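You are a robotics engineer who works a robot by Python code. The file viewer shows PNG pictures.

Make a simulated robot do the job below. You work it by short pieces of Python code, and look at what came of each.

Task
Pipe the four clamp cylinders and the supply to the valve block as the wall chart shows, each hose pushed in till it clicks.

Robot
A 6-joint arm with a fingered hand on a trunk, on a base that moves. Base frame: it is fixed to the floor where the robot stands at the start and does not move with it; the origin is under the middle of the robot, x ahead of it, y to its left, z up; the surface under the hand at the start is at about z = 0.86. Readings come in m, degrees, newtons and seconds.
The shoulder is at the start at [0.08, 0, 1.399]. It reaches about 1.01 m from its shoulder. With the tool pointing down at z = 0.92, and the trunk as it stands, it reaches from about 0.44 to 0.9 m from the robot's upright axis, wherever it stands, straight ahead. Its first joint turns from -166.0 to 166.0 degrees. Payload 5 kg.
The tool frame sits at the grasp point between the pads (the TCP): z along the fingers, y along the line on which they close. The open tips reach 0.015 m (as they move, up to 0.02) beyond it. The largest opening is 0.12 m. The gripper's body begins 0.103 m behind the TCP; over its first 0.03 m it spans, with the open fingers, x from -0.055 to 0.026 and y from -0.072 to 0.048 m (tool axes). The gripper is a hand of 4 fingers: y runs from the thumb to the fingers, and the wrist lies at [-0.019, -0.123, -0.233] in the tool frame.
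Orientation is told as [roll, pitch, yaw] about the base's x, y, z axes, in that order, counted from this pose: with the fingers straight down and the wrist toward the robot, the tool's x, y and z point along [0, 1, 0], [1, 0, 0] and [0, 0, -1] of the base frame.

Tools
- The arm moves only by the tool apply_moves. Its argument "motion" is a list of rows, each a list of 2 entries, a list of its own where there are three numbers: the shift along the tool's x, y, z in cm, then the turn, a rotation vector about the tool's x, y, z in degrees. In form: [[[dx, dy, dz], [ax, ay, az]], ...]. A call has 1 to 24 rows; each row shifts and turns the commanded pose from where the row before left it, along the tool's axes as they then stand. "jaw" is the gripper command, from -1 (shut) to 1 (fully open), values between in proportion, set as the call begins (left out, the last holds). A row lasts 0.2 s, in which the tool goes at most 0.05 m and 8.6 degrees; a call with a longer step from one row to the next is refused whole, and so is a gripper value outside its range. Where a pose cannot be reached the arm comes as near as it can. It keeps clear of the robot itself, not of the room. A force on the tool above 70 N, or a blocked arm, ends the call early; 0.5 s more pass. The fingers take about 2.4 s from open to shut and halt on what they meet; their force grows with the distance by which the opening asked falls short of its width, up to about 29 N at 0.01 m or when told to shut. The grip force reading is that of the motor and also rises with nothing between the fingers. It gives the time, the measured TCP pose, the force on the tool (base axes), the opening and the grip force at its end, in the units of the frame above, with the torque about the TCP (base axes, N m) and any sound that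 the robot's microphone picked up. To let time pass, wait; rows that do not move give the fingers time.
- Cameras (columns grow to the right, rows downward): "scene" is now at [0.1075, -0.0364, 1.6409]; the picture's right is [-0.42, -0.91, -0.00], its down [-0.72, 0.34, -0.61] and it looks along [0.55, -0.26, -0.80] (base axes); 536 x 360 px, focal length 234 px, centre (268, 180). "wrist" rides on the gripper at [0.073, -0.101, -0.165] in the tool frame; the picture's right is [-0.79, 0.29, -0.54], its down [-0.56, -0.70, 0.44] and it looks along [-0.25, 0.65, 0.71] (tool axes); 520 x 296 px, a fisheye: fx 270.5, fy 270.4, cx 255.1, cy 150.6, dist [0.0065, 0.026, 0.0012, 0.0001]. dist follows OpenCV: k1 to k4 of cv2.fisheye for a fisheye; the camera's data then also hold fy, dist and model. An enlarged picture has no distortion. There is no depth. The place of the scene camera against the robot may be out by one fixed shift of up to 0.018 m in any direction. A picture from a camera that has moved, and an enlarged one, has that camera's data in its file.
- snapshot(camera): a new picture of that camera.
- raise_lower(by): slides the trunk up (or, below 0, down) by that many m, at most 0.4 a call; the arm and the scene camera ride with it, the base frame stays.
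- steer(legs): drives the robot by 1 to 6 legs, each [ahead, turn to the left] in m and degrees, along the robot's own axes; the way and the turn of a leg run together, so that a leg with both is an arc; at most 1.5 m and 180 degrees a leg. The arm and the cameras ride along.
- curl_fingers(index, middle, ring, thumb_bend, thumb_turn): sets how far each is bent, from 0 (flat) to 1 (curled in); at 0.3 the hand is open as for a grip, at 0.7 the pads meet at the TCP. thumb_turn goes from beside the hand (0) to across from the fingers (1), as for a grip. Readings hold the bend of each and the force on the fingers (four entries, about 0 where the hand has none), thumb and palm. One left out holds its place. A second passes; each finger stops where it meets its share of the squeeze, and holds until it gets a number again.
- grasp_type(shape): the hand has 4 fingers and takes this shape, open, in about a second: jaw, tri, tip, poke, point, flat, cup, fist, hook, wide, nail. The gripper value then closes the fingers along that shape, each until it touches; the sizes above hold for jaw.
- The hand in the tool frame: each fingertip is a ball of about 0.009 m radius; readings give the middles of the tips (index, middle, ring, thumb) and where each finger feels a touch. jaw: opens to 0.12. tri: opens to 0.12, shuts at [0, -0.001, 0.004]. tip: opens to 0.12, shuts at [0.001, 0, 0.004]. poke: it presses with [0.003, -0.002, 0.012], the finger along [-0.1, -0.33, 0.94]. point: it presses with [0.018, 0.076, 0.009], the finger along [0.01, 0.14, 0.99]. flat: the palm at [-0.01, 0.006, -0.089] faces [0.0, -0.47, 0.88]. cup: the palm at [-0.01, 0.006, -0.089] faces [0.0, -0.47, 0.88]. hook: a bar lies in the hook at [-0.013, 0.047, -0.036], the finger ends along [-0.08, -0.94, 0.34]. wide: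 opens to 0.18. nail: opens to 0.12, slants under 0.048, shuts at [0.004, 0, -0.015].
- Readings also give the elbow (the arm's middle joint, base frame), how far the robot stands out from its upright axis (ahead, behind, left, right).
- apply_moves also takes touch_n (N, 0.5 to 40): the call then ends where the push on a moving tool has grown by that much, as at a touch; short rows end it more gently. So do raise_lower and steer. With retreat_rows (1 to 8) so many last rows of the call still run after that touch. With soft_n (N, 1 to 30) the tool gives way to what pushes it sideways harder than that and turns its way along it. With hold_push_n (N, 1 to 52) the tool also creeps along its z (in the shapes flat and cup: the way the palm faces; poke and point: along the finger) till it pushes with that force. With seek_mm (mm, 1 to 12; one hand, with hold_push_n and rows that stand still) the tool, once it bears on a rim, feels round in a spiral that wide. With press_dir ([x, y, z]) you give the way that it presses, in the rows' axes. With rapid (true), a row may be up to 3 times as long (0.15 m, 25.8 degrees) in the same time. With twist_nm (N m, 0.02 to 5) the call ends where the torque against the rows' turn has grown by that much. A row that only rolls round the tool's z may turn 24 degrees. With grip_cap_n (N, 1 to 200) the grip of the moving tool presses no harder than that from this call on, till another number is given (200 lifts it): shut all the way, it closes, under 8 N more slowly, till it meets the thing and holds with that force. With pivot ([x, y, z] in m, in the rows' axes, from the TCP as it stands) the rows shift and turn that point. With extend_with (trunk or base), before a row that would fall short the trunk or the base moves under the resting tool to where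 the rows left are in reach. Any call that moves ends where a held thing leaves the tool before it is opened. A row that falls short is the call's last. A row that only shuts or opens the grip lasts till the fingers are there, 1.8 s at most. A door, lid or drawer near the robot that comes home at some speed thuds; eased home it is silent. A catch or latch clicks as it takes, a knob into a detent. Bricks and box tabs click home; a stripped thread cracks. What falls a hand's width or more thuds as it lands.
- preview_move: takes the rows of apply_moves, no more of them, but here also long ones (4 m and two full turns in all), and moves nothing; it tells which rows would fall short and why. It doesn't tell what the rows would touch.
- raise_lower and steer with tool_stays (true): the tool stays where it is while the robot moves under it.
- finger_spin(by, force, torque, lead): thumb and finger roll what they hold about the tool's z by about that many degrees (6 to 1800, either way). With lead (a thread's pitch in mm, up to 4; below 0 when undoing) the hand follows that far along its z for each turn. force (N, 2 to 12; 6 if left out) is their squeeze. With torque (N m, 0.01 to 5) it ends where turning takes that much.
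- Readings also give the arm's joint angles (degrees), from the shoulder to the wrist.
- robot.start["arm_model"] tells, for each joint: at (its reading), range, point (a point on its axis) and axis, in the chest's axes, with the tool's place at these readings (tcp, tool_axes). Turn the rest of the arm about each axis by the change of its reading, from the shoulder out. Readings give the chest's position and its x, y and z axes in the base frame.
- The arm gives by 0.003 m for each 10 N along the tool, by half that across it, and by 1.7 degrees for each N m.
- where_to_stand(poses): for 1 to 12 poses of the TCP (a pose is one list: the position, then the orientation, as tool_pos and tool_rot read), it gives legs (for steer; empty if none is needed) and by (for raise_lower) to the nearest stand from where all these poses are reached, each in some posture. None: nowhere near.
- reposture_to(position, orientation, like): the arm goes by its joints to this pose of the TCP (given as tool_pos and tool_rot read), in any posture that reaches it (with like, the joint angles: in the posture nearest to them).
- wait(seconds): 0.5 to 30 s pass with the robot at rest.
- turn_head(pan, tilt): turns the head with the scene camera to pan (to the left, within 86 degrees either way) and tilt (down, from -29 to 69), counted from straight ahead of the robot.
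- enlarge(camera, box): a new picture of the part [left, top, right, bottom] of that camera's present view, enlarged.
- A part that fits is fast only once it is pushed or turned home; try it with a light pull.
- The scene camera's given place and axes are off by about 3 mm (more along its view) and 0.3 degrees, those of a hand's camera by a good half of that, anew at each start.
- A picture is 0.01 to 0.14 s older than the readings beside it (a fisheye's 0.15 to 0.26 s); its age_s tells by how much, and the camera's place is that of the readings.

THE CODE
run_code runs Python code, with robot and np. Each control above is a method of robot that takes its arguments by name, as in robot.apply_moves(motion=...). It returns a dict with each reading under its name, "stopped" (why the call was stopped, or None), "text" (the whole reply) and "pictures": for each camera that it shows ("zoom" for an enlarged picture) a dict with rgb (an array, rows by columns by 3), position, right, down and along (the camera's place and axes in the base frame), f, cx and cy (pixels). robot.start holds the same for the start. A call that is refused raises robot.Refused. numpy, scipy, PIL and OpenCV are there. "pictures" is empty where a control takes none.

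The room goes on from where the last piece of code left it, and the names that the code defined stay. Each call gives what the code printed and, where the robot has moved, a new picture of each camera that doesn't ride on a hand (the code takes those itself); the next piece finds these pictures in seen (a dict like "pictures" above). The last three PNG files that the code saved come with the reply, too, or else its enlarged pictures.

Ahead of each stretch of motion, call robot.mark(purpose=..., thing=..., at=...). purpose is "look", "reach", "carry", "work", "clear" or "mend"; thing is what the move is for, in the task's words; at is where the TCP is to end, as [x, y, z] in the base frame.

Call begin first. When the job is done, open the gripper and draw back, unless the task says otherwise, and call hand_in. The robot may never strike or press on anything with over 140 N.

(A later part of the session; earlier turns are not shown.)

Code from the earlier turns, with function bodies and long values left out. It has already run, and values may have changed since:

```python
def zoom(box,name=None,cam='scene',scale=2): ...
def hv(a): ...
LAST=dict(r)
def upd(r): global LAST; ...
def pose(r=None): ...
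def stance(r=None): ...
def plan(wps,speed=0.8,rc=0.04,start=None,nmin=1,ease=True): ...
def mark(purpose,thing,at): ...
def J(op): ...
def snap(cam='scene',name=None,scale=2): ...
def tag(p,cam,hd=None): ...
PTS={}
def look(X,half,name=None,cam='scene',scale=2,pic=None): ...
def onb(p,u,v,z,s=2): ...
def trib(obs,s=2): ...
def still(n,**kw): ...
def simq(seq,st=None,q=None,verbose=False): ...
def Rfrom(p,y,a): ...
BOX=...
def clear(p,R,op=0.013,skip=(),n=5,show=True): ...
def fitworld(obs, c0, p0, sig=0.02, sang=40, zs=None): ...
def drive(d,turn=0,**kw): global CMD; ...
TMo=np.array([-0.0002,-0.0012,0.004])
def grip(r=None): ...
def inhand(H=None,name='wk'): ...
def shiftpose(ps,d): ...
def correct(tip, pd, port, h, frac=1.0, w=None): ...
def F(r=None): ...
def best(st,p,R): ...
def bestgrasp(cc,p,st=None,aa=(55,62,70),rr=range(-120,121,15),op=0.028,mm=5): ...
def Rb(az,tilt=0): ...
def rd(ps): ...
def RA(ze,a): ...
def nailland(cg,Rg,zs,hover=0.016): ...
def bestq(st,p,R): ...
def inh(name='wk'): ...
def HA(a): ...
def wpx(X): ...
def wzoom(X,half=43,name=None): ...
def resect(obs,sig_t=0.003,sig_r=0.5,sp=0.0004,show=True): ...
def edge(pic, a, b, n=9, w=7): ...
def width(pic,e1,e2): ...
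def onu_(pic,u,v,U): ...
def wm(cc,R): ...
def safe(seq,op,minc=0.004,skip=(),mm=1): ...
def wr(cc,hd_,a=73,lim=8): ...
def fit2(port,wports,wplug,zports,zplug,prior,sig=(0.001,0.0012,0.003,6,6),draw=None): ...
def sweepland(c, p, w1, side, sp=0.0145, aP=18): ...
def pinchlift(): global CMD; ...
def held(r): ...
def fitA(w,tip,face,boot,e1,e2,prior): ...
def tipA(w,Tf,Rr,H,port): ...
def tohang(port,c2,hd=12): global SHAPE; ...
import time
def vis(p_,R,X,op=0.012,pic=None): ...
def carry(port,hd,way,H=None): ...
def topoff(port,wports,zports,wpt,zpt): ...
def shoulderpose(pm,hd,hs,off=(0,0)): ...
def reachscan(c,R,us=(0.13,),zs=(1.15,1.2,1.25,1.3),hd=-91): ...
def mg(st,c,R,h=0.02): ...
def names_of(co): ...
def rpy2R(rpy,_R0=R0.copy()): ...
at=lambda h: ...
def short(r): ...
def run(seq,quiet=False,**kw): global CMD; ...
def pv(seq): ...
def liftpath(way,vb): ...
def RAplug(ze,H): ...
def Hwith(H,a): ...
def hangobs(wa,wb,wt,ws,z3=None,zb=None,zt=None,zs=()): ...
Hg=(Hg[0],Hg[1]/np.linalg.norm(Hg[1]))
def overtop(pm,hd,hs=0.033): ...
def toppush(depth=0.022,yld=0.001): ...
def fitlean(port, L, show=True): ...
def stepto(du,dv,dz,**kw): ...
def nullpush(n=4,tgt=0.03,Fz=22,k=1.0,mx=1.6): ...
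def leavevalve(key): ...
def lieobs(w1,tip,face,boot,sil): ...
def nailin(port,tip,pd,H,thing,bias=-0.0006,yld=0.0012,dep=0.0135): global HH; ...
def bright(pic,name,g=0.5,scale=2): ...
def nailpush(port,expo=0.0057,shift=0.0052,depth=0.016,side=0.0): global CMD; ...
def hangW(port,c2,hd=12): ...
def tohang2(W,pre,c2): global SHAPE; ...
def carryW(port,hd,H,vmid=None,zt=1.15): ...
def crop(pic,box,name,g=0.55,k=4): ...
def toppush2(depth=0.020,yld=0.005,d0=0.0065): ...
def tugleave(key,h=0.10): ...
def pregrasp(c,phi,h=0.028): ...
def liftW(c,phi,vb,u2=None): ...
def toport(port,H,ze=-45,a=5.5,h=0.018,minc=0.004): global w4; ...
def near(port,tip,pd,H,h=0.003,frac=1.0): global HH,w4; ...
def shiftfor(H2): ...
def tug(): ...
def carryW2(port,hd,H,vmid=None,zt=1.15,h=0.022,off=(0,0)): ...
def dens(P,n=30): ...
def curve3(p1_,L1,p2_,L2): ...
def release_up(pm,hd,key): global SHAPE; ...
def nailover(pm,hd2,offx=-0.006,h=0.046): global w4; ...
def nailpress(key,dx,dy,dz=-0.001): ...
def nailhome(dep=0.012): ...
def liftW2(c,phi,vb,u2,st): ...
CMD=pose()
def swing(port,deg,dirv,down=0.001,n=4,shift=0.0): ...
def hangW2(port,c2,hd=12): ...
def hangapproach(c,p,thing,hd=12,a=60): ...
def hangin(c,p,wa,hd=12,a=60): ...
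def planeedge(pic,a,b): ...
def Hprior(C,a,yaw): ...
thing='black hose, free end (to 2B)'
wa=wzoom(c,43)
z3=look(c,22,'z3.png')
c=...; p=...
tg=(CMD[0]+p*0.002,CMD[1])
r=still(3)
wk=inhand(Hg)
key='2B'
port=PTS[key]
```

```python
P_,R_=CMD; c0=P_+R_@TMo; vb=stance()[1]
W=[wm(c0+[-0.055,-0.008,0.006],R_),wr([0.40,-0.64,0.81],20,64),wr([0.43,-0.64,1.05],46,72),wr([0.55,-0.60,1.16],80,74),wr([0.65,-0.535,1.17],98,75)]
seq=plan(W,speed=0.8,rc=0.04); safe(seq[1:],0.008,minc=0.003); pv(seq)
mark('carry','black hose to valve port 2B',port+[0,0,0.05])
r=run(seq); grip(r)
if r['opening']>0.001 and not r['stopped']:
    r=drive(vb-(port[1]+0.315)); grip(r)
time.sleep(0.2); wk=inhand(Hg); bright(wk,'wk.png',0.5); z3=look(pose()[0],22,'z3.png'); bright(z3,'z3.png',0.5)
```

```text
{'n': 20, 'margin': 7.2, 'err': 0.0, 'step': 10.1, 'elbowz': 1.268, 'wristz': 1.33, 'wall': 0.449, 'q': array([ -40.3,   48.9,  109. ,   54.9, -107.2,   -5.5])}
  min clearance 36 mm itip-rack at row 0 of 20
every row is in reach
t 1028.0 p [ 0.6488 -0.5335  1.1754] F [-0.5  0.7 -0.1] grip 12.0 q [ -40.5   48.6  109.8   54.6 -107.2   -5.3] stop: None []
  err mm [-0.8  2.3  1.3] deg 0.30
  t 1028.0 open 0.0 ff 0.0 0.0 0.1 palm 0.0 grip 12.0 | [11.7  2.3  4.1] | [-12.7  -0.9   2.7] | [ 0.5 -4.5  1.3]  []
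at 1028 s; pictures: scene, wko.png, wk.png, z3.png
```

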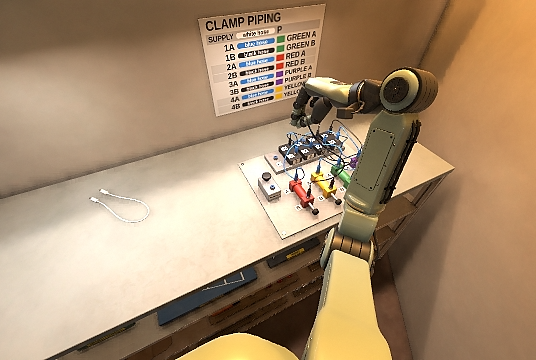

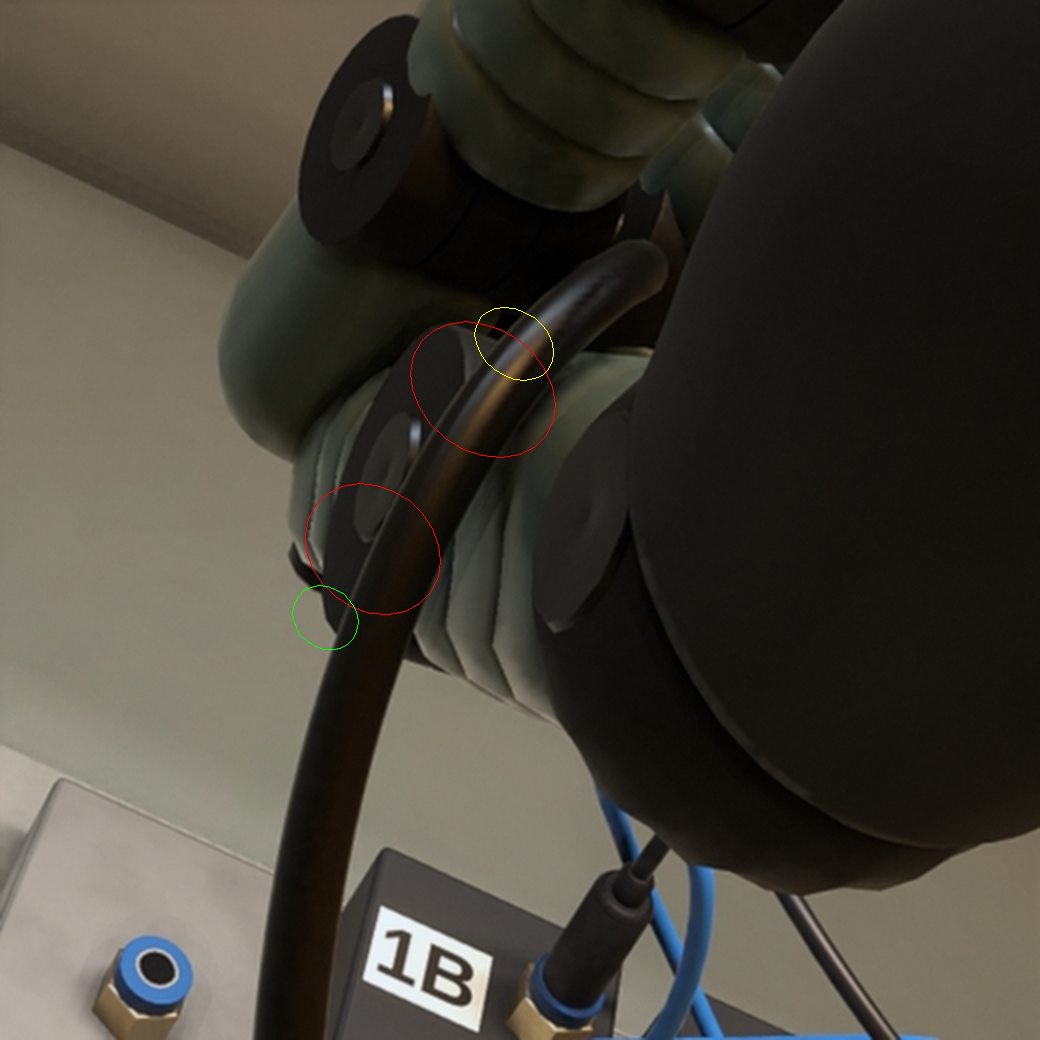

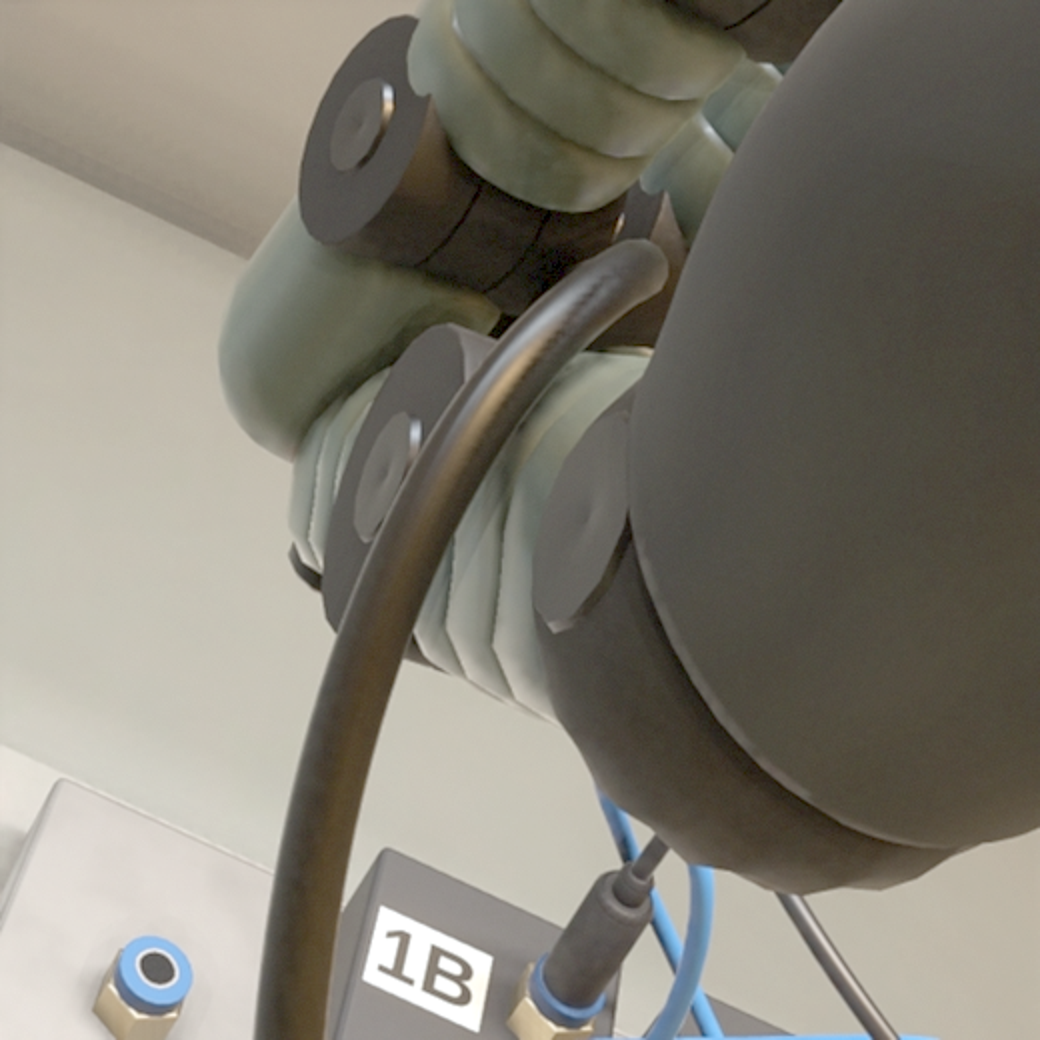

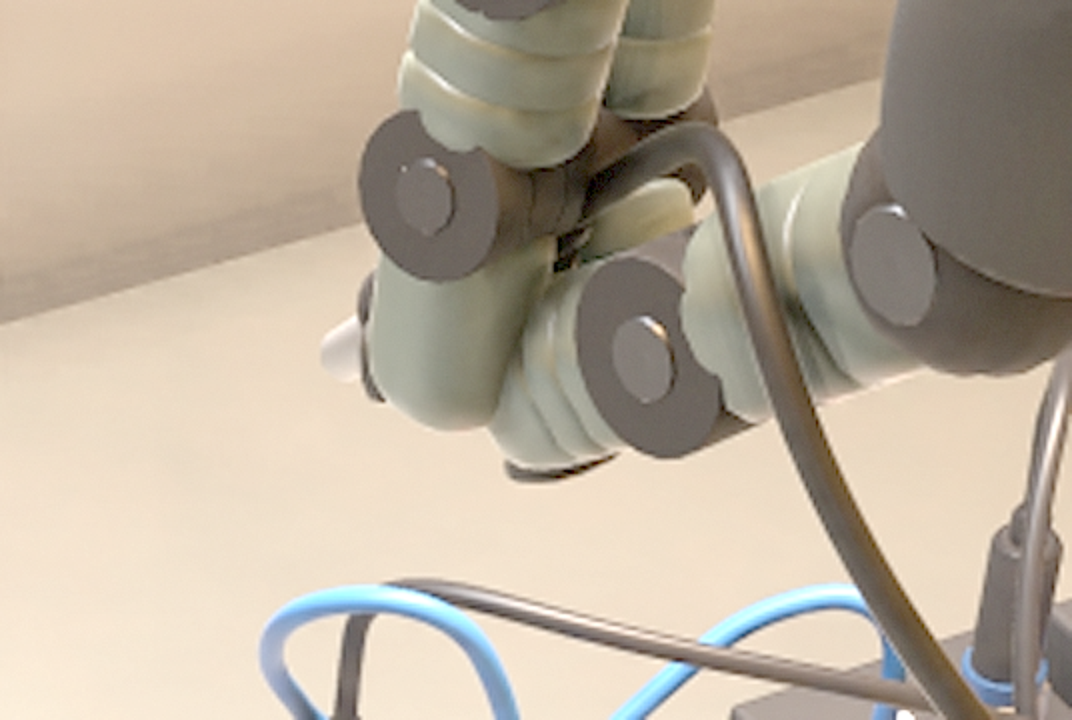

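```python
mark('mend','black hose, free end (slipped between the fingers)',[0.45,-0.63,0.67])
W=[wr([0.55,-0.61,1.15],80,74),wr([0.43,-0.645,1.05],46,72),wr([0.40,-0.645,0.82],20,66),wr([0.455,-0.625,0.675],12,64)]
seq=plan(W,speed=0.8,rc=0.04); safe(seq,0.008,minc=0.01); pv(seq)
r=run(seq); grip(r)
r=run([CMD]*4,jaw=J(0.05),quiet=True); grip(r); time.sleep(0.5)
w4=tag(snap('wrist'),'wrist'); bright(w4,'w4.png',0.6); z3=look(np.array([0.47,-0.63,0.68]),30,'z3.png'); bright(z3,'z3.png',0.6)
```

```text
{'n': 19, 'margin': 7.4, 'err': 0.0, 'step': 7.6, 'elbowz': 1.328, 'wristz': 1.328, 'wall': 0.445, 'q': array([-31.3,  -4.6, 104.4,   9.2, -56.6,  26. ])}
  min clearance 50 mm cam-table at row 18 of 19
every row is in reach
t 1032.3 p [ 0.4533 -0.6235  0.6808] F [ 0.1 -0.3  0.5] grip 11.7 q [-31.6  -5.2 105.    8.9 -56.4  26.3] stop: None []
  err mm [-0.4  3.   2.1] deg 0.10
  t 1032.3 open 0.0 ff 0.0 0.0 0.0 palm 0.0 grip 11.7 | [11.7  2.3  4.1] | [-12.7  -0.9   2.7] | [ 0.5 -4.5  1.3]  []
  t 1034.8 open 49.3 ff 2.9 2.9 0.0 palm 0.0 grip 0.1 | [11.6 32.5  5.4] d [-3.5  7.8 -6.6] | [-11.2  33.2   5. ] d [ 7.   8.4 -6.8] | [  0.4 -35.1   4.3]  []
at 1035 s; pictures: scene, w4.png, z3.png
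```

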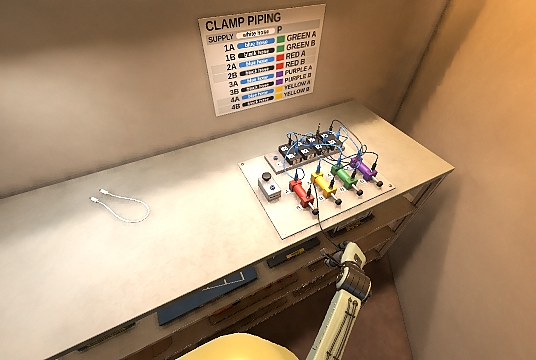

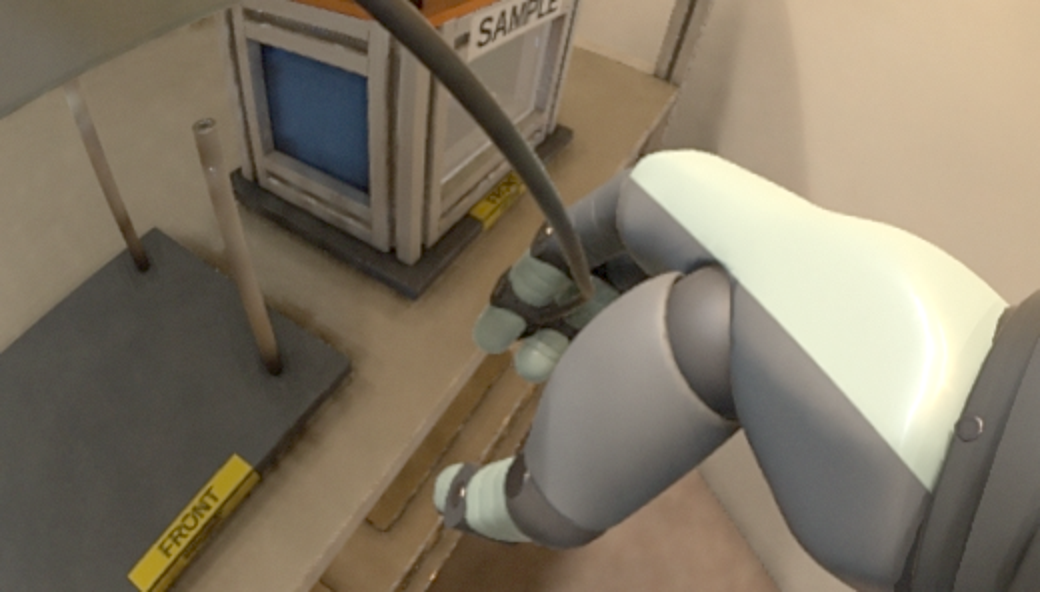

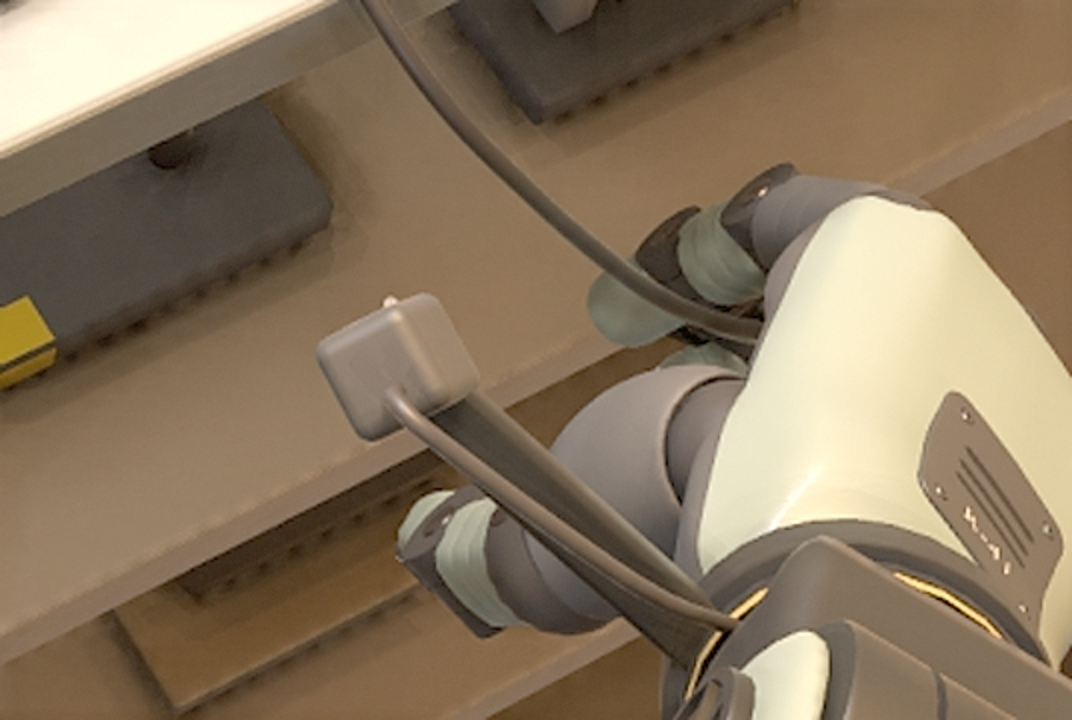

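```python
print(LAST['bend'])
r=upd(robot.curl_fingers(index=0.30,middle=0.60)); CMD=CMD; grip(r); time.sleep(0.5)
w4=tag(snap('wrist'),'wrist'); bright(w4,'w4.png',0.6); z3=look(np.array([0.47,-0.63,0.68]),30,'z3.png'); bright(z3,'z3.png',0.6)
```

```text
[0.54, 0.54, 0.95, 0.53, 1.0]
  t 1036.2 open 71.8 ff 0.1 0.0 0.0 palm 0.0 grip 0.0 | [13.3 51.4  5.8] | [  0.4 -35.1   4.3]  []
at 1037 s; pictures: scene, w4.png, z3.png
```

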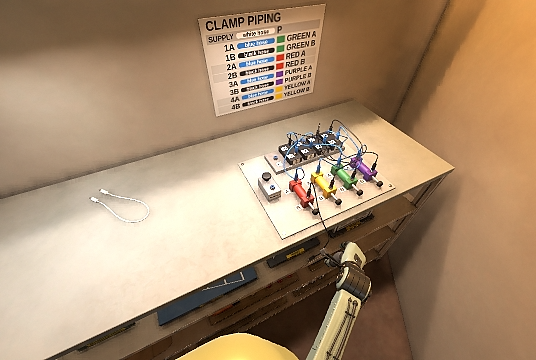

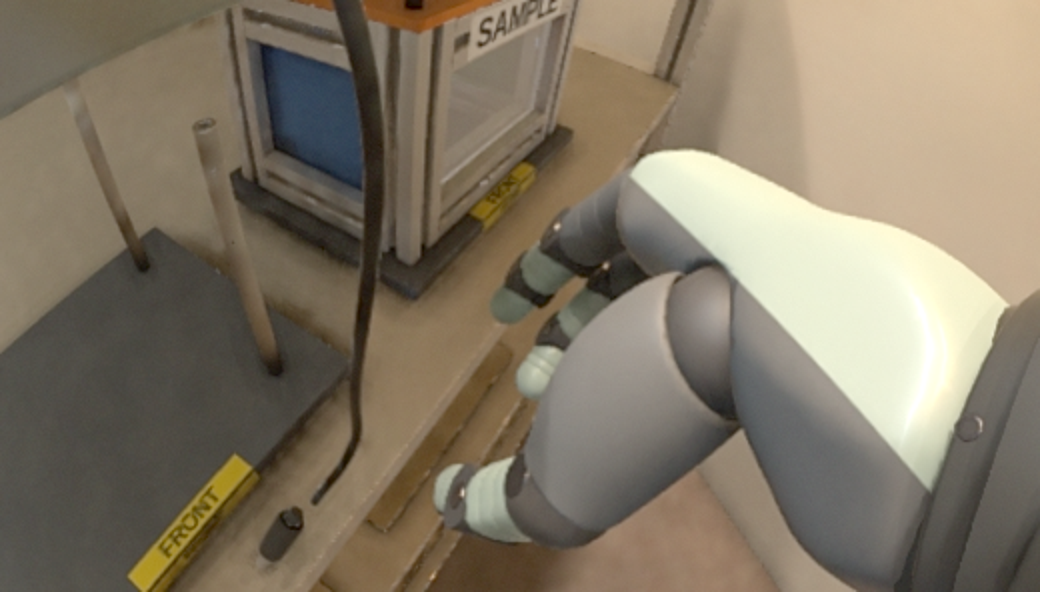

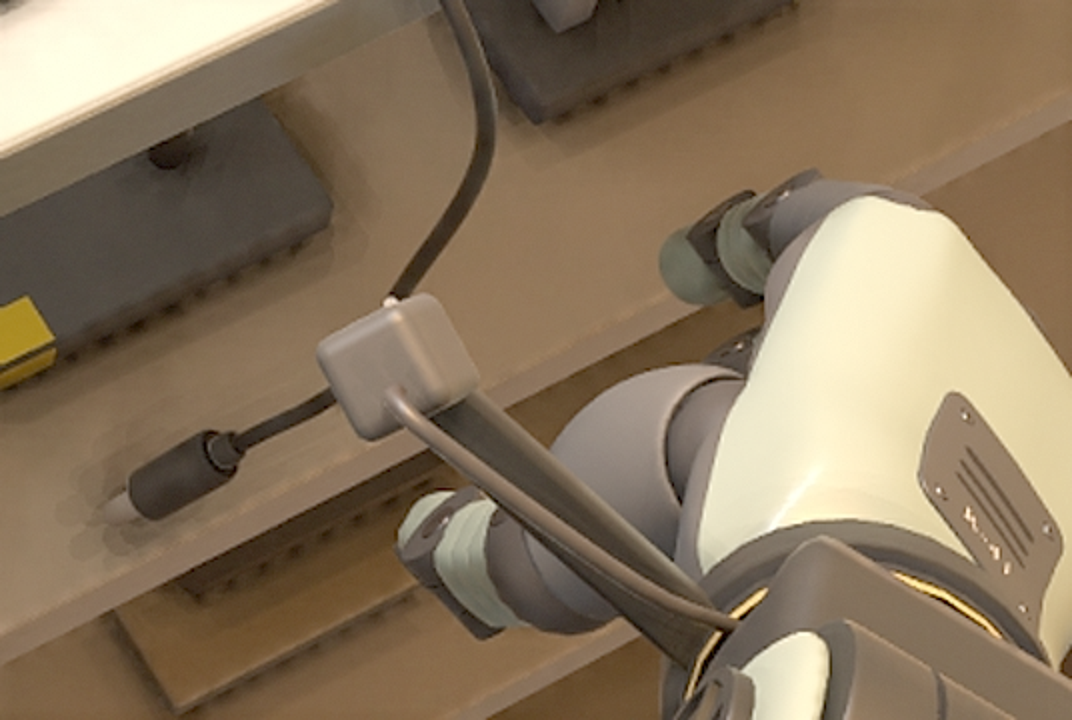

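```python
import inspect,time
print(pose(),stance())
```

```text
(array([ 0.4535, -0.6237,  0.6812]), array([[ 0.878 ,  0.2092,  0.4305],
       [ 0.1886, -0.9779,  0.0905],
       [ 0.4399,  0.0017, -0.898 ]])) (np.float64(0.13107769961197227), np.float64(-0.1538541083768437), np.float64(-90.15986896844359), np.float64(1.2685))
at 1037 s; pictures: none, as the robot has not moved
```

```python
time.sleep(1.0)
s1=tag(snap('scene','s1.png'),'scene'); w1=tag(snap('wrist','w1.png'),'wrist')
z3=look([0.50,-0.56,0.64],45,'z3.png',pic=s1)
print(LAST['text'] if isinstance(LAST,dict) and 'text' in LAST else '')
```

```text
time_s: 1036.2
tool_pos: [0.1767, -0.7506, 0.6812]
tool_rot: [26.1, -0.1, -100.7]
ft_force: [-0.7, -0.4, 0.7]
mean force: [-0.11, -0.26, -0.07]
wrist_torque: [-0.03, 0.01, 0.02]
opening: 0.0718
gripper_force: 0.0
shape: fingers
bend: [0.41, 0.57, 0.95, 0.52, 1.0]
finger forces: [0.1, 0.0, 0.0, 0.1, 0.0, 0.0]
fingertips: [[0.0133, 0.0514, 0.0058], [-0.0141, 0.0272, 0.0068], [-0.0331, -0.0089, -0.0658], [0.0004, -0.0351, 0.0043]]
joint angles: [-31.6, -5.2, 0.0, 105.0, 8.9, -56.4, 26.4]
elbow: [0.0308, -0.2701, 0.8598]
trunk travel left (down, up): [-0.549, 0.291]
robot x, y, heading: [0.0603, -0.1963, -112.9]
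stands out: [0.545, 0.296, 0.361, 0.338]
chest position: [0.0613, -0.1926, 1.2685]
chest axes: [[-0.3897, -0.921, 0.0], [0.921, -0.3897, -0.0001], [0.0, 0.0, 1.0]]
head pan, tilt: [64.0, 46.9]
at 1040 s; pictures: s1.png, w1.png, z3.png
```

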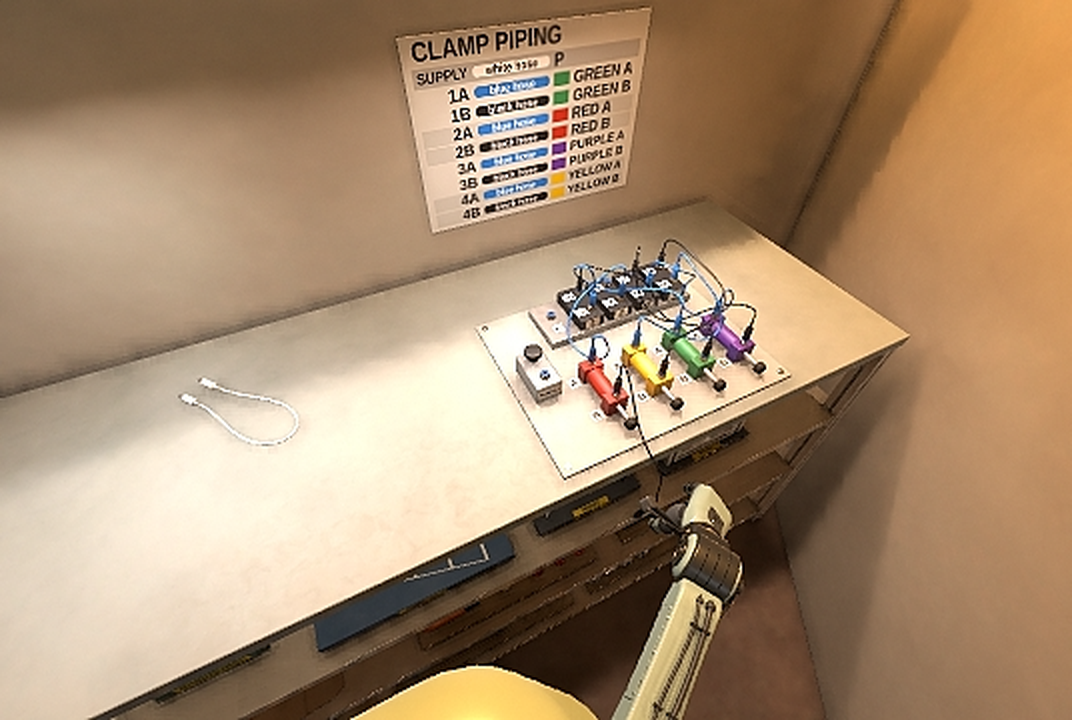

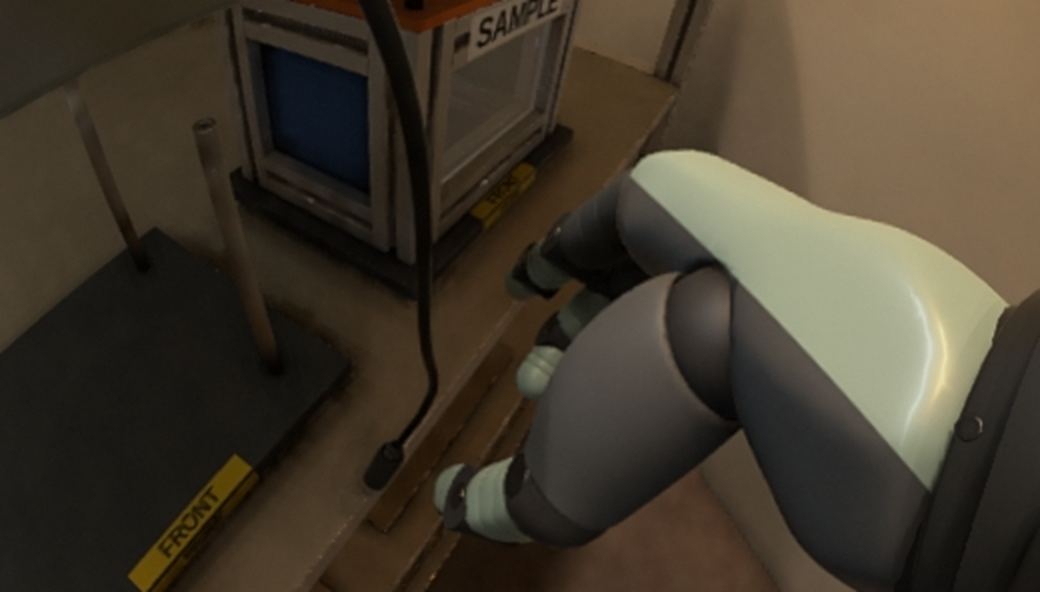

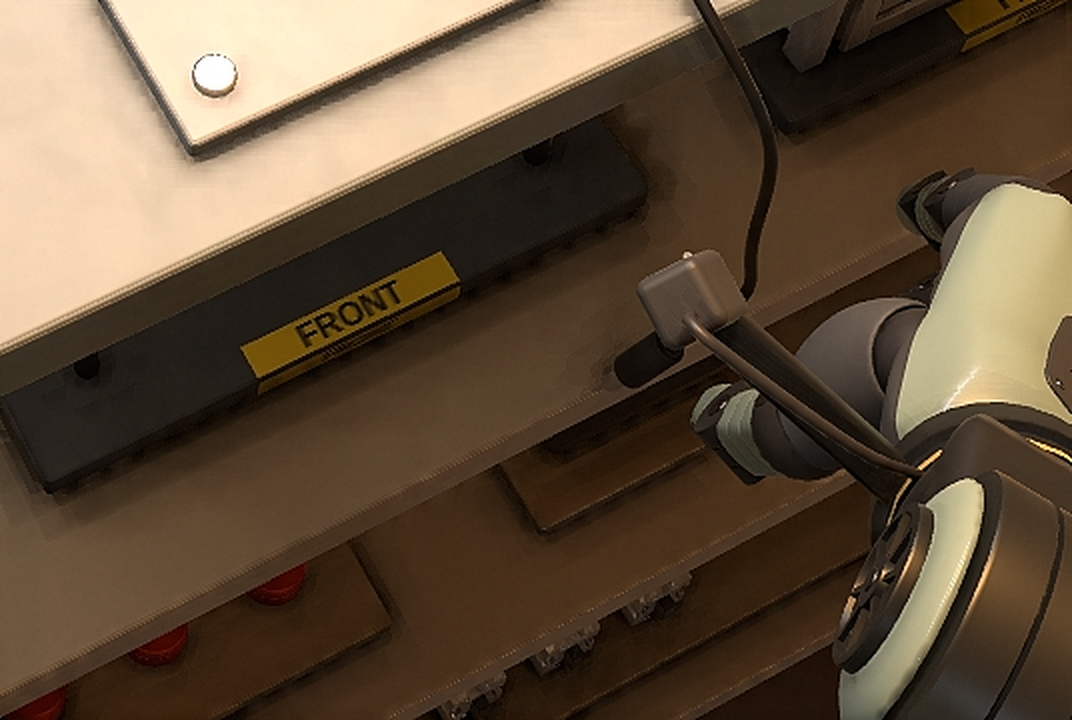

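```python
wa=tag(zoom([165,195,235,265],'wa.png',cam='wrist'),'wrist')
z4=look([0.50,-0.585,0.62],22,'z4.png',pic=s1)
bright(wa,'wab.png') if False else None
print(BOX)
X,e=trib([(w1,378,490),(z3,622,378)]); print(X,e)
crop(wa,[0,0,wa['rgb'].shape[1]*2,wa['rgb'].shape[0]*2],'wa.png',0.5,1)
crop(z4,[0,0,1072,720],'z4.png',0.5,1)
```

```text
{'table': (0.49, 1.11, -1.2, 0.59, 0.825, 0.8605), 'plate': (0.515, 0.893, -0.911, -0.426, 0.83, np.float64(0.8690588852108438)), 'supply': (0.6615, 0.747, -0.502, -0.452, 0.83, 0.9087), 'manifold': (0.765, 0.875, -0.868, -0.538, 0.83, 0.889), 'valves': (0.769, 0.871, -0.855, -0.6, 0.83, 0.914), 'wall': (1.11, 1.5, -2, 1, 0, 2), 'shelf': (0.86, 1.5, -1.3, 0.6, 1.45, 1.8), 'rAblk': (0.663, 0.686, np.float64(-0.5872190014755307), np.float64(-0.5472190014755307), 0.83, 0.9067), 'rBblk': (0.582, 0.606, np.float64(-0.5872190014755307), np.float64(-0.5472190014755307), 0.83, 0.9067), 'rbarrel': (0.6, 0.67, np.float64(-0.5812190014755307), np.float64(-0.5532190014755307), 0.83, 0.903), 'rrod': (0.534, 0.585, np.float64(-0.5772190014755307), np.float64(-0.5572190014755307), 0.83, 0.899), 'yAblk': (0.663, 0.686, np.float64(-0.6807683890855389), np.float64(-0.6407683890855389), 0.83, 0.9067), 'yBblk': (0.582, 0.606, np.float64(-0.6807683890855389), np.float64(-0.6407683890855389), 0.83, 0.9067), 'ybarrel': (0.6, 0.67, np.float64(-0.6747683890855389), np.float64(-0.6467683890855389), 0.83, 0.903), 'yrod': (0.534, 0.585, np.float64(-0.6707683890855389), np.float64(-0.6507683890855389), 0.83, 0.899), 'gAblk': (0.663, 0.686, np.float64(-0.7744980083525929), np.float64(-0.7344980083525928), 0.83, 0.9067), 'gBblk': (0.582, 0.606, np.float64(-0.7744980083525929), np.float64(-0.7344980083525928), 0.83, 0.9067), 'gbarrel': (0.6, 0.67, np.float64(-0.7684980083525929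), np.float64(-0.7404980083525928), 0.83, 0.903), 'grod': (0.534, 0.585, np.float64(-0.7644980083525929), np.float64(-0.7444980083525928), 0.83, 0.899), 'pAblk': (0.663, 0.686, np.float64(-0.868467050839212), np.float64(-0.828467050839212), 0.83, 0.9067), 'pBblk': (0.582, 0.606, np.float64(-0.868467050839212), np.float64(-0.828467050839212), 0.83, 0.9067), 'pbarrel': (0.6, 0.67, np.float64(-0.862467050839212), np.float64(-0.834467050839212), 0.83, 0.903), 'prod': (0.534, 0.585, np.float64(-0.858467050839212), np.float64(-0.838467050839212), 0.83, 0.899), 'rack': (0.495, 1.11, -1.2, 0.59, 0.0, 0.605), 'sample': (0.555, 0.7, -0.9, -0.715, 0.57, 0.76), 'samplebase': (0.542, 0.7, -0.91, -0.7, 0.57, 0.624)}
[ 0.4831 -0.5833  0.6396] [0.0009 0.0009]
at 1040 s; pictures: wa.png, z4.png
```

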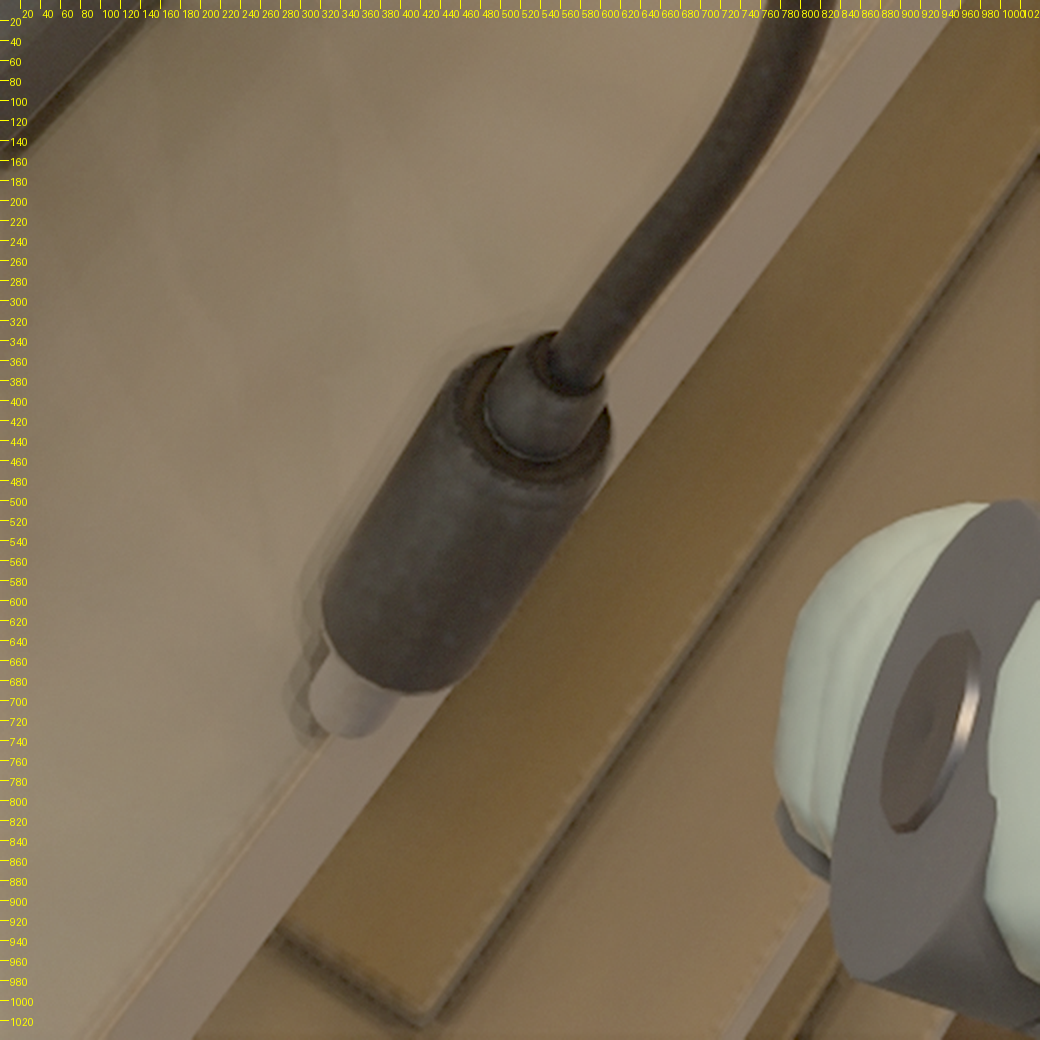

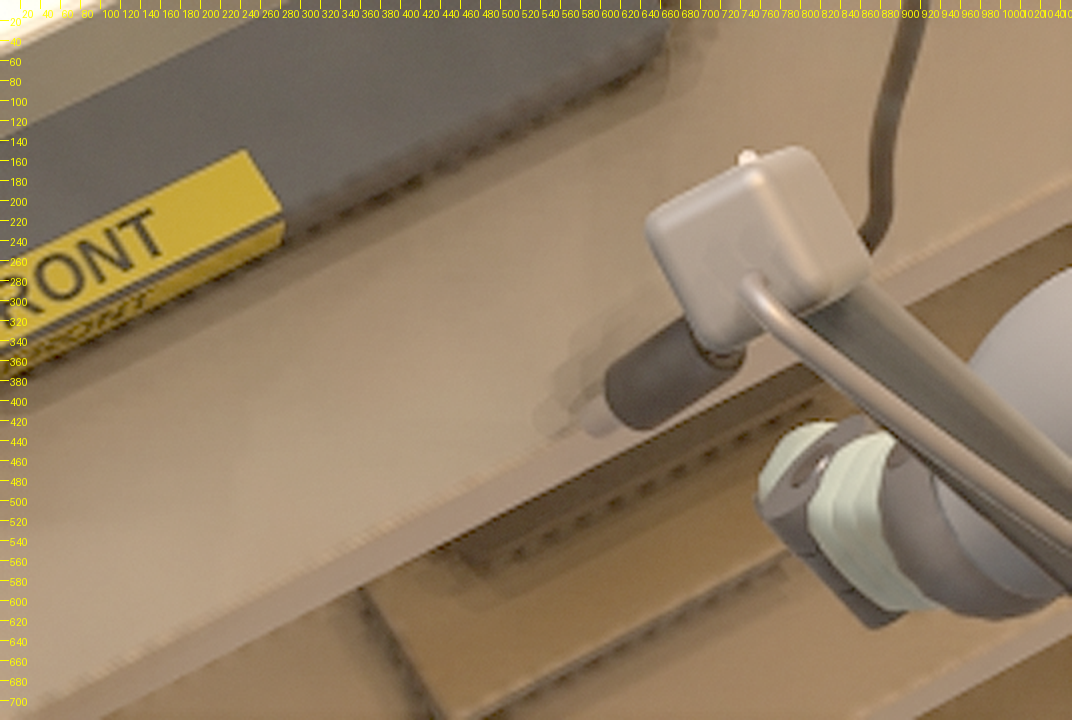

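```python
obs=[(wa,'pt',572,363,0.0),(wa,'pt',347,703,0.0465),(wa,'sil',400,453,0.0061),(wa,'sil',335,563,0.0061),(wa,'sil',560,548,0.0061),(wa,'sil',490,645,0.0061),(z4,'pt',597,418,0.0465),(z4,'sil',640,343,0.0061),(z4,'sil',690,405,0.0061)]
c,p=fitworld(obs,np.array([0.485,-0.59,0.64]),[0,0.5,-0.8])
print('tip',c+p*0.0285,'boot',c-p*0.018)
for q in [(100,1030),(330,740),(820,90)]:
    print(onb(wa,*q,0.605),onb(wa,*q,0.62))
for q in [(10,700),(540,440),(1060,185)]:
    print(onb(z4,*q,0.605),onb(z4,*q,0.62))
print(TMo)
```

```text
C [ 0.4866 -0.5986  0.6364] p [ 0.2278  0.2753 -0.934 ] az 50.4 el -69.1 sd mm [1.2 1.5 3.4] deg [0.8 0.4] maxres 2.0
tip [ 0.4931 -0.5907  0.6098] boot [ 0.4825 -0.6035  0.6532]
[ 0.4961 -0.5651  0.605 ] [ 0.4918 -0.5627  0.62  ]
[ 0.4954 -0.5883  0.605 ] [ 0.4912 -0.5846  0.62  ]
[ 0.4954 -0.6512  0.605 ] [ 0.4912 -0.6437  0.62  ]
[ 0.4955 -0.4812  0.605 ] [ 0.4908 -0.4771  0.62  ]
[ 0.4938 -0.583   0.605 ] [ 0.4892 -0.5772  0.62  ]
[ 0.4921 -0.6895  0.605 ] [ 0.4875 -0.682   0.62  ]
[-0.0002 -0.0012  0.004 ]
at 1040 s; pictures: none, as the robot has not moved
```

```python
for hd in (12,25):
  for a in (60,64):
    Rg=Rfrom(p,hv(hd-90),a); print(hd,a,np.round(Rg[:,2],2),np.round(Rg[:,1],2)); clear(*wm(c-0.002*p,Rg),op=0.028)
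    print(simq(plan([wm(c-0.002*p,Rg)],speed=0.3)))
P,R=pose()
print('tips',[np.round(P+R@np.array(t),3) for t in LAST['fingertips']])
```

```text
12 60 [ 0.67  0.34 -0.67] [ 0.27 -0.94 -0.21]
  clear: ['mtip-rack 11', 'itip-rack 26', 'middle-rack 28', 'ttip-rack 31', 'index-rack 37']
{'n': 12, 'margin': 42.2, 'err': 0.0, 'step': 2.9, 'elbowz': 9.0, 'wristz': 0.88, 'wall': 0.484, 'q': array([-24.7,  -1.7,  89.4,  38.5, -54.4,  16.4])}
12 64 [ 0.62  0.33 -0.71] [ 0.27 -0.94 -0.21]
  clear: ['mtip-rack 11', 'itip-rack 25', 'middle-rack 29', 'ttip-rack 30', 'index-rack 37']
{'n': 10, 'margin': 42.3, 'err': 0.0, 'step': 2.9, 'elbowz': 9.0, 'wristz': 0.88, 'wall': 0.491, 'q': array([-26.3,  -1.3,  91.1,  33.1, -56.1,  19.1])}
25 60 [ 0.63  0.44 -0.65] [ 0.46 -0.87 -0.14]
  clear: ['mtip-rack 11', 'middle-rack 26', 'itip-rack 28', 'ttip-rack 31', 'index-rack 38']
{'n': 13, 'margin': 42.3, 'err': 0.0, 'step': 3.9, 'elbowz': 9.0, 'wristz': 0.88, 'wall': 0.448, 'q': array([-20.8,   2.6,  82.3,  49.9, -60.5,  -2.7])}
25 64 [ 0.58  0.42 -0.7 ] [ 0.46 -0.87 -0.14]
  clear: ['mtip-rack 11', 'itip-rack 27', 'middle-rack 27', 'ttip-rack 31', 'index-rack 38']
{'n': 12, 'margin': 42.3, 'err': 0.0, 'step': 3.8, 'elbowz': 9.0, 'wristz': 0.88, 'wall': 0.456, 'q': array([-22.3,   2.3,  84.8,  44.9, -60.9,  -0.2])}
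tips [array([ 0.478, -0.671,  0.682]), array([ 0.45 , -0.652,  0.669]), array([ 0.394, -0.627,  0.726]), array([ 0.448, -0.589,  0.677])]
at 1040 s; pictures: none, as the robot has not moved
```

```python
_p=port; port=np.zeros(3)
curve3(w1,[(420,412),(434,380),(426,340),(424,270),(420,170),(400,90),(376,10)],z3,[(700,340),(748,295),(752,255),(765,200),(770,150),(760,110),(735,55),(705,0)])
port=_p
Rg=Rfrom(p,hv(12-90),60); print(wm(c-0.002*p-hv(12)*0.024,Rg)[0], pose()[0])
```

```text
(420, 412) [array([ 672., -899.,   39.])]
(434, 380) [array([ 497., -648.,  631.])]
(426, 340) [array([ 513., -665.,  634.])]
(424, 270) [array([ 490., -626.,  733.])]
(420, 170) [array([ 475., -599.,  795.])]
(400, 90) [array([ 474., -592.,  817.])]
(376, 10) [array([ 474., -585.,  833.])]
[ 0.4604 -0.6066  0.6409] [ 0.4535 -0.6237  0.6812]
at 1040 s; pictures: none, as the robot has not moved
```

```python
Rg=Rfrom(p,hv(12-90),60); cg=c-0.002*p
seq=plan([wm(cg-hv(12)*0.026-p*0.004,Rg)],speed=0.25); safe(seq,0.06,minc=0.004); pv(seq)
mark('mend','free end of the black hose',cg)
seq=seq+[seq[-1]]*max(0,9-len(seq))
r=run(seq,jaw=J(0.03)); grip(r); print(r['shape'],r['bend'])
time.sleep(0.5)
wa=tag(zoom([175,130,315,270],'wa.png',cam='wrist'),'wrist'); z3=look(c,22,'z3.png'); 
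crop(wa,[0,0,1040,1040],'wa.png',0.55,1); crop(z3,[0,0,1072,720],'z3.png',0.55,1)
```

```text
{'n': 14, 'margin': 42.1, 'err': 0.0, 'step': 2.6, 'elbowz': 9.0, 'wristz': 0.88, 'wall': 0.465, 'q': array([-20.5,  -2.3,  90.7,  40.3, -57.6,  12.9])}
  min clearance 27 mm mtip-rack at row 13 of 14
every row is in reach
t 1043.2 p [ 0.4582 -0.6041  0.6447] F [-1.   0.4 -0.1] grip 0.0 q [-20.8  -2.9  91.5  39.7 -57.7  13.5] stop: None []
  err mm [0.6 4.  0.1] deg 0.38
  t 1043.2 open 30.7 ff 0.1 0.0 0.0 palm 0.0 grip 0.0 | [10.9 23.8  5.7] | [-10.8  23.9   5.2] | [ -0.1 -24.7   2.7]  []
tri [0.6, 0.6, 0.95, 0.6, 1.0]
at 1043 s; pictures: scene, wa.png, z3.png
```

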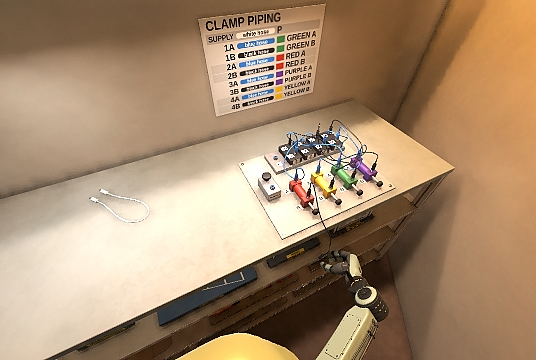

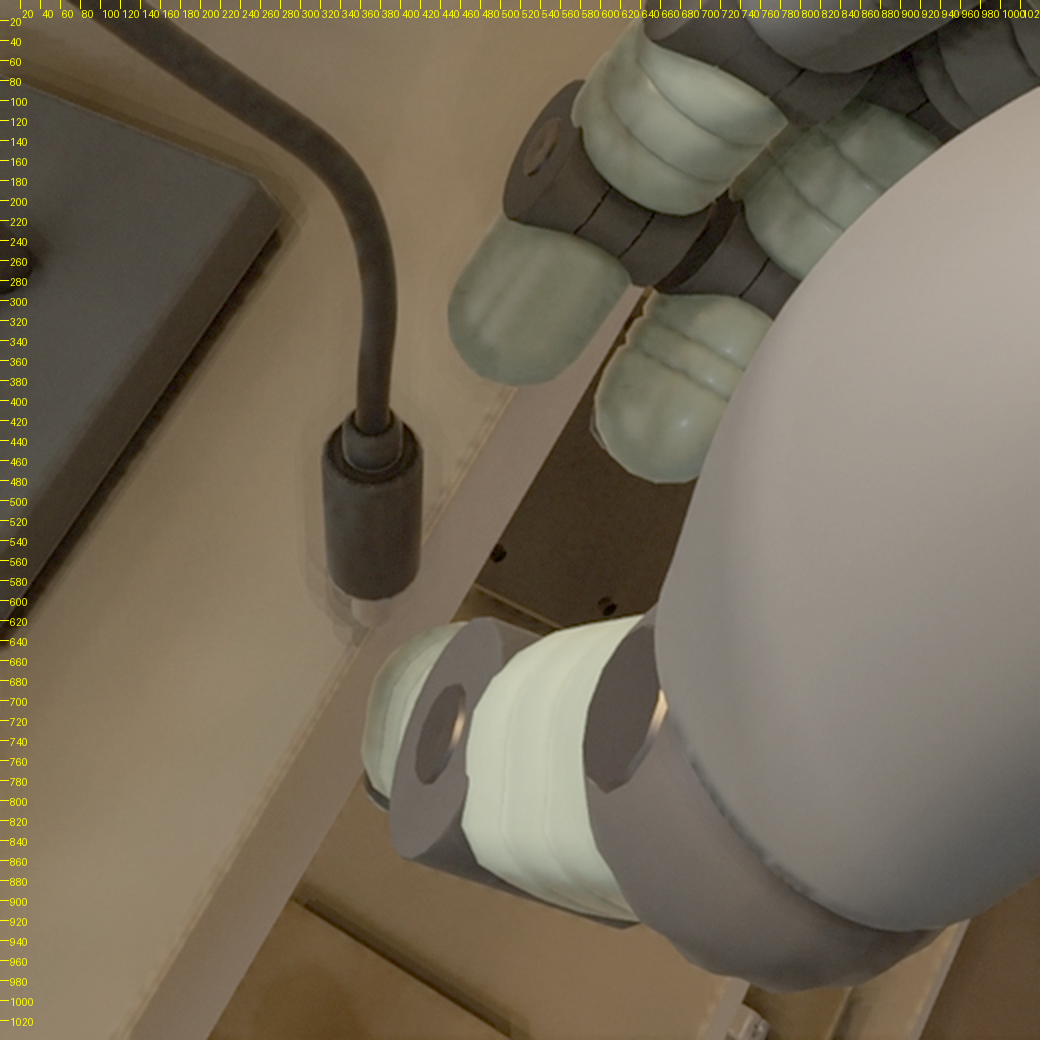

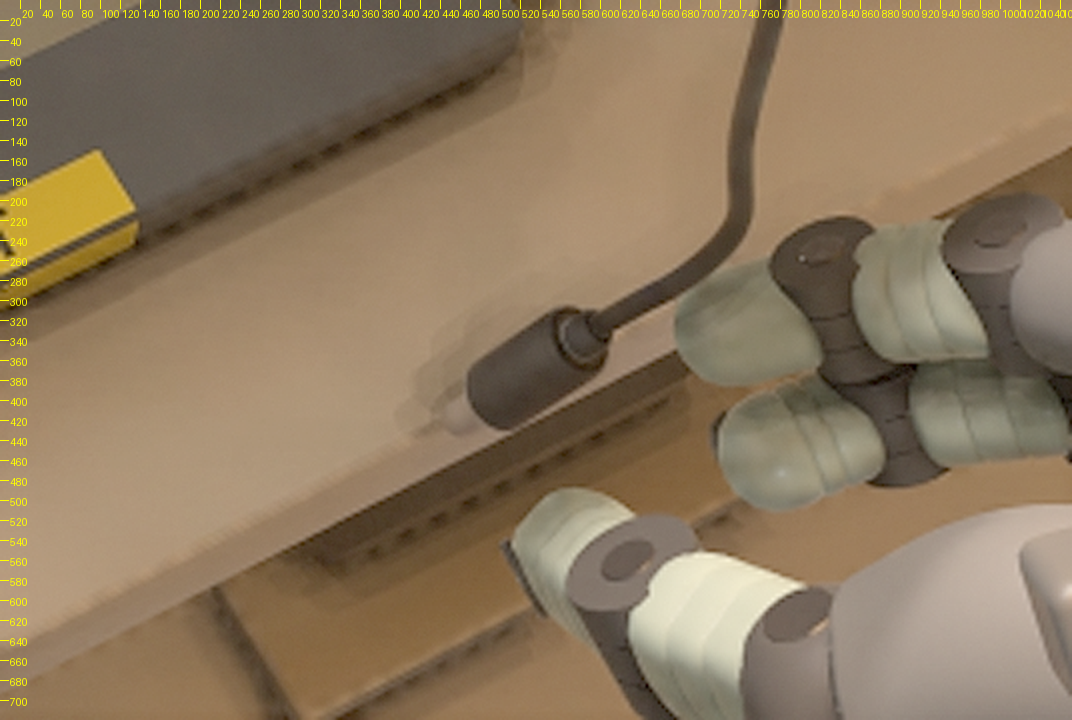

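```python
obs2=[(wa,'pt',373,423,0.0),(wa,'pt',371,604,0.0465),(wa,'sil',323,480,0.0061),(wa,'sil',326,555,0.0061),(wa,'sil',423,480,0.0061),(wa,'sil',420,555,0.0061),
(z3,'pt',598,325,0.0),(z3,'pt',460,417,0.0465),(z3,'sil',510,340,0.0061),(z3,'sil',560,399,0.0061)]
c,p=fitworld(obs2,c,p,zs=[(0.0465,0.607,0.002)])
c_,p_=fitworld(obs2+obs[:6],c,p,zs=[(0.0465,0.607,0.002)])
print(CMD[0],pose()[0])
```

```text
C [ 0.4856 -0.601   0.6337] p [ 0.2509  0.2602 -0.9324] az 46.0 el -68.8 sd mm [0.9 0.8 1.5] deg [0.4 0.3] maxres 1.7
C [ 0.4873 -0.6005  0.6327] p [ 0.2381  0.2736 -0.9319] az 49.0 el -68.7 sd mm [0.7 0.6 1.4] deg [0.3 0.2] maxres 2.3
[ 0.4576 -0.6081  0.6446] [ 0.4582 -0.6041  0.6447]
at 1043 s; pictures: none, as the robot has not moved
```

```python
c=(c+c_)/2; p=(p+p_)/2; p/=np.linalg.norm(p)
r=hangin(c,p,wa,12,60)
wk=inhand(); crop(wk,[0,0,1040,1040],'wk.png',0.55,1); z3=look(c,16,'z3.png'); crop(z3,[0,0,1072,720],'z3.png',0.55,1); grip(r)
```

```text
[ 0.0274  0.0013 -0.0089]
{'n': 5, 'margin': 56.1, 'err': 0.0, 'step': 1.7, 'elbowz': 9.0, 'wristz': 0.812, 'wall': 0.47, 'q': array([-24.2,  -1.2,  87.3,  40.7, -52.5,  14. ])}
  min clearance 6 mm mtip-rack at row 4 of 5
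t 1044.5 p [ 0.485  -0.6031  0.6371] F [ 0.2 -0.   0.4] grip 0.0 q [-24.5  -1.9  88.1  40.3 -52.5  14.5] stop: None []
  err mm [0.  3.7 1.4] deg 0.20
  t 1044.5 open 30.7 ff 0.0 0.1 0.1 palm 0.0 grip 0.0 | [10.9 23.8  5.7] | [-10.8  23.9   5.2] | [ -0.1 -24.7   2.7]  []
at 1045 s; pictures: scene, wk.png, z3.png
```

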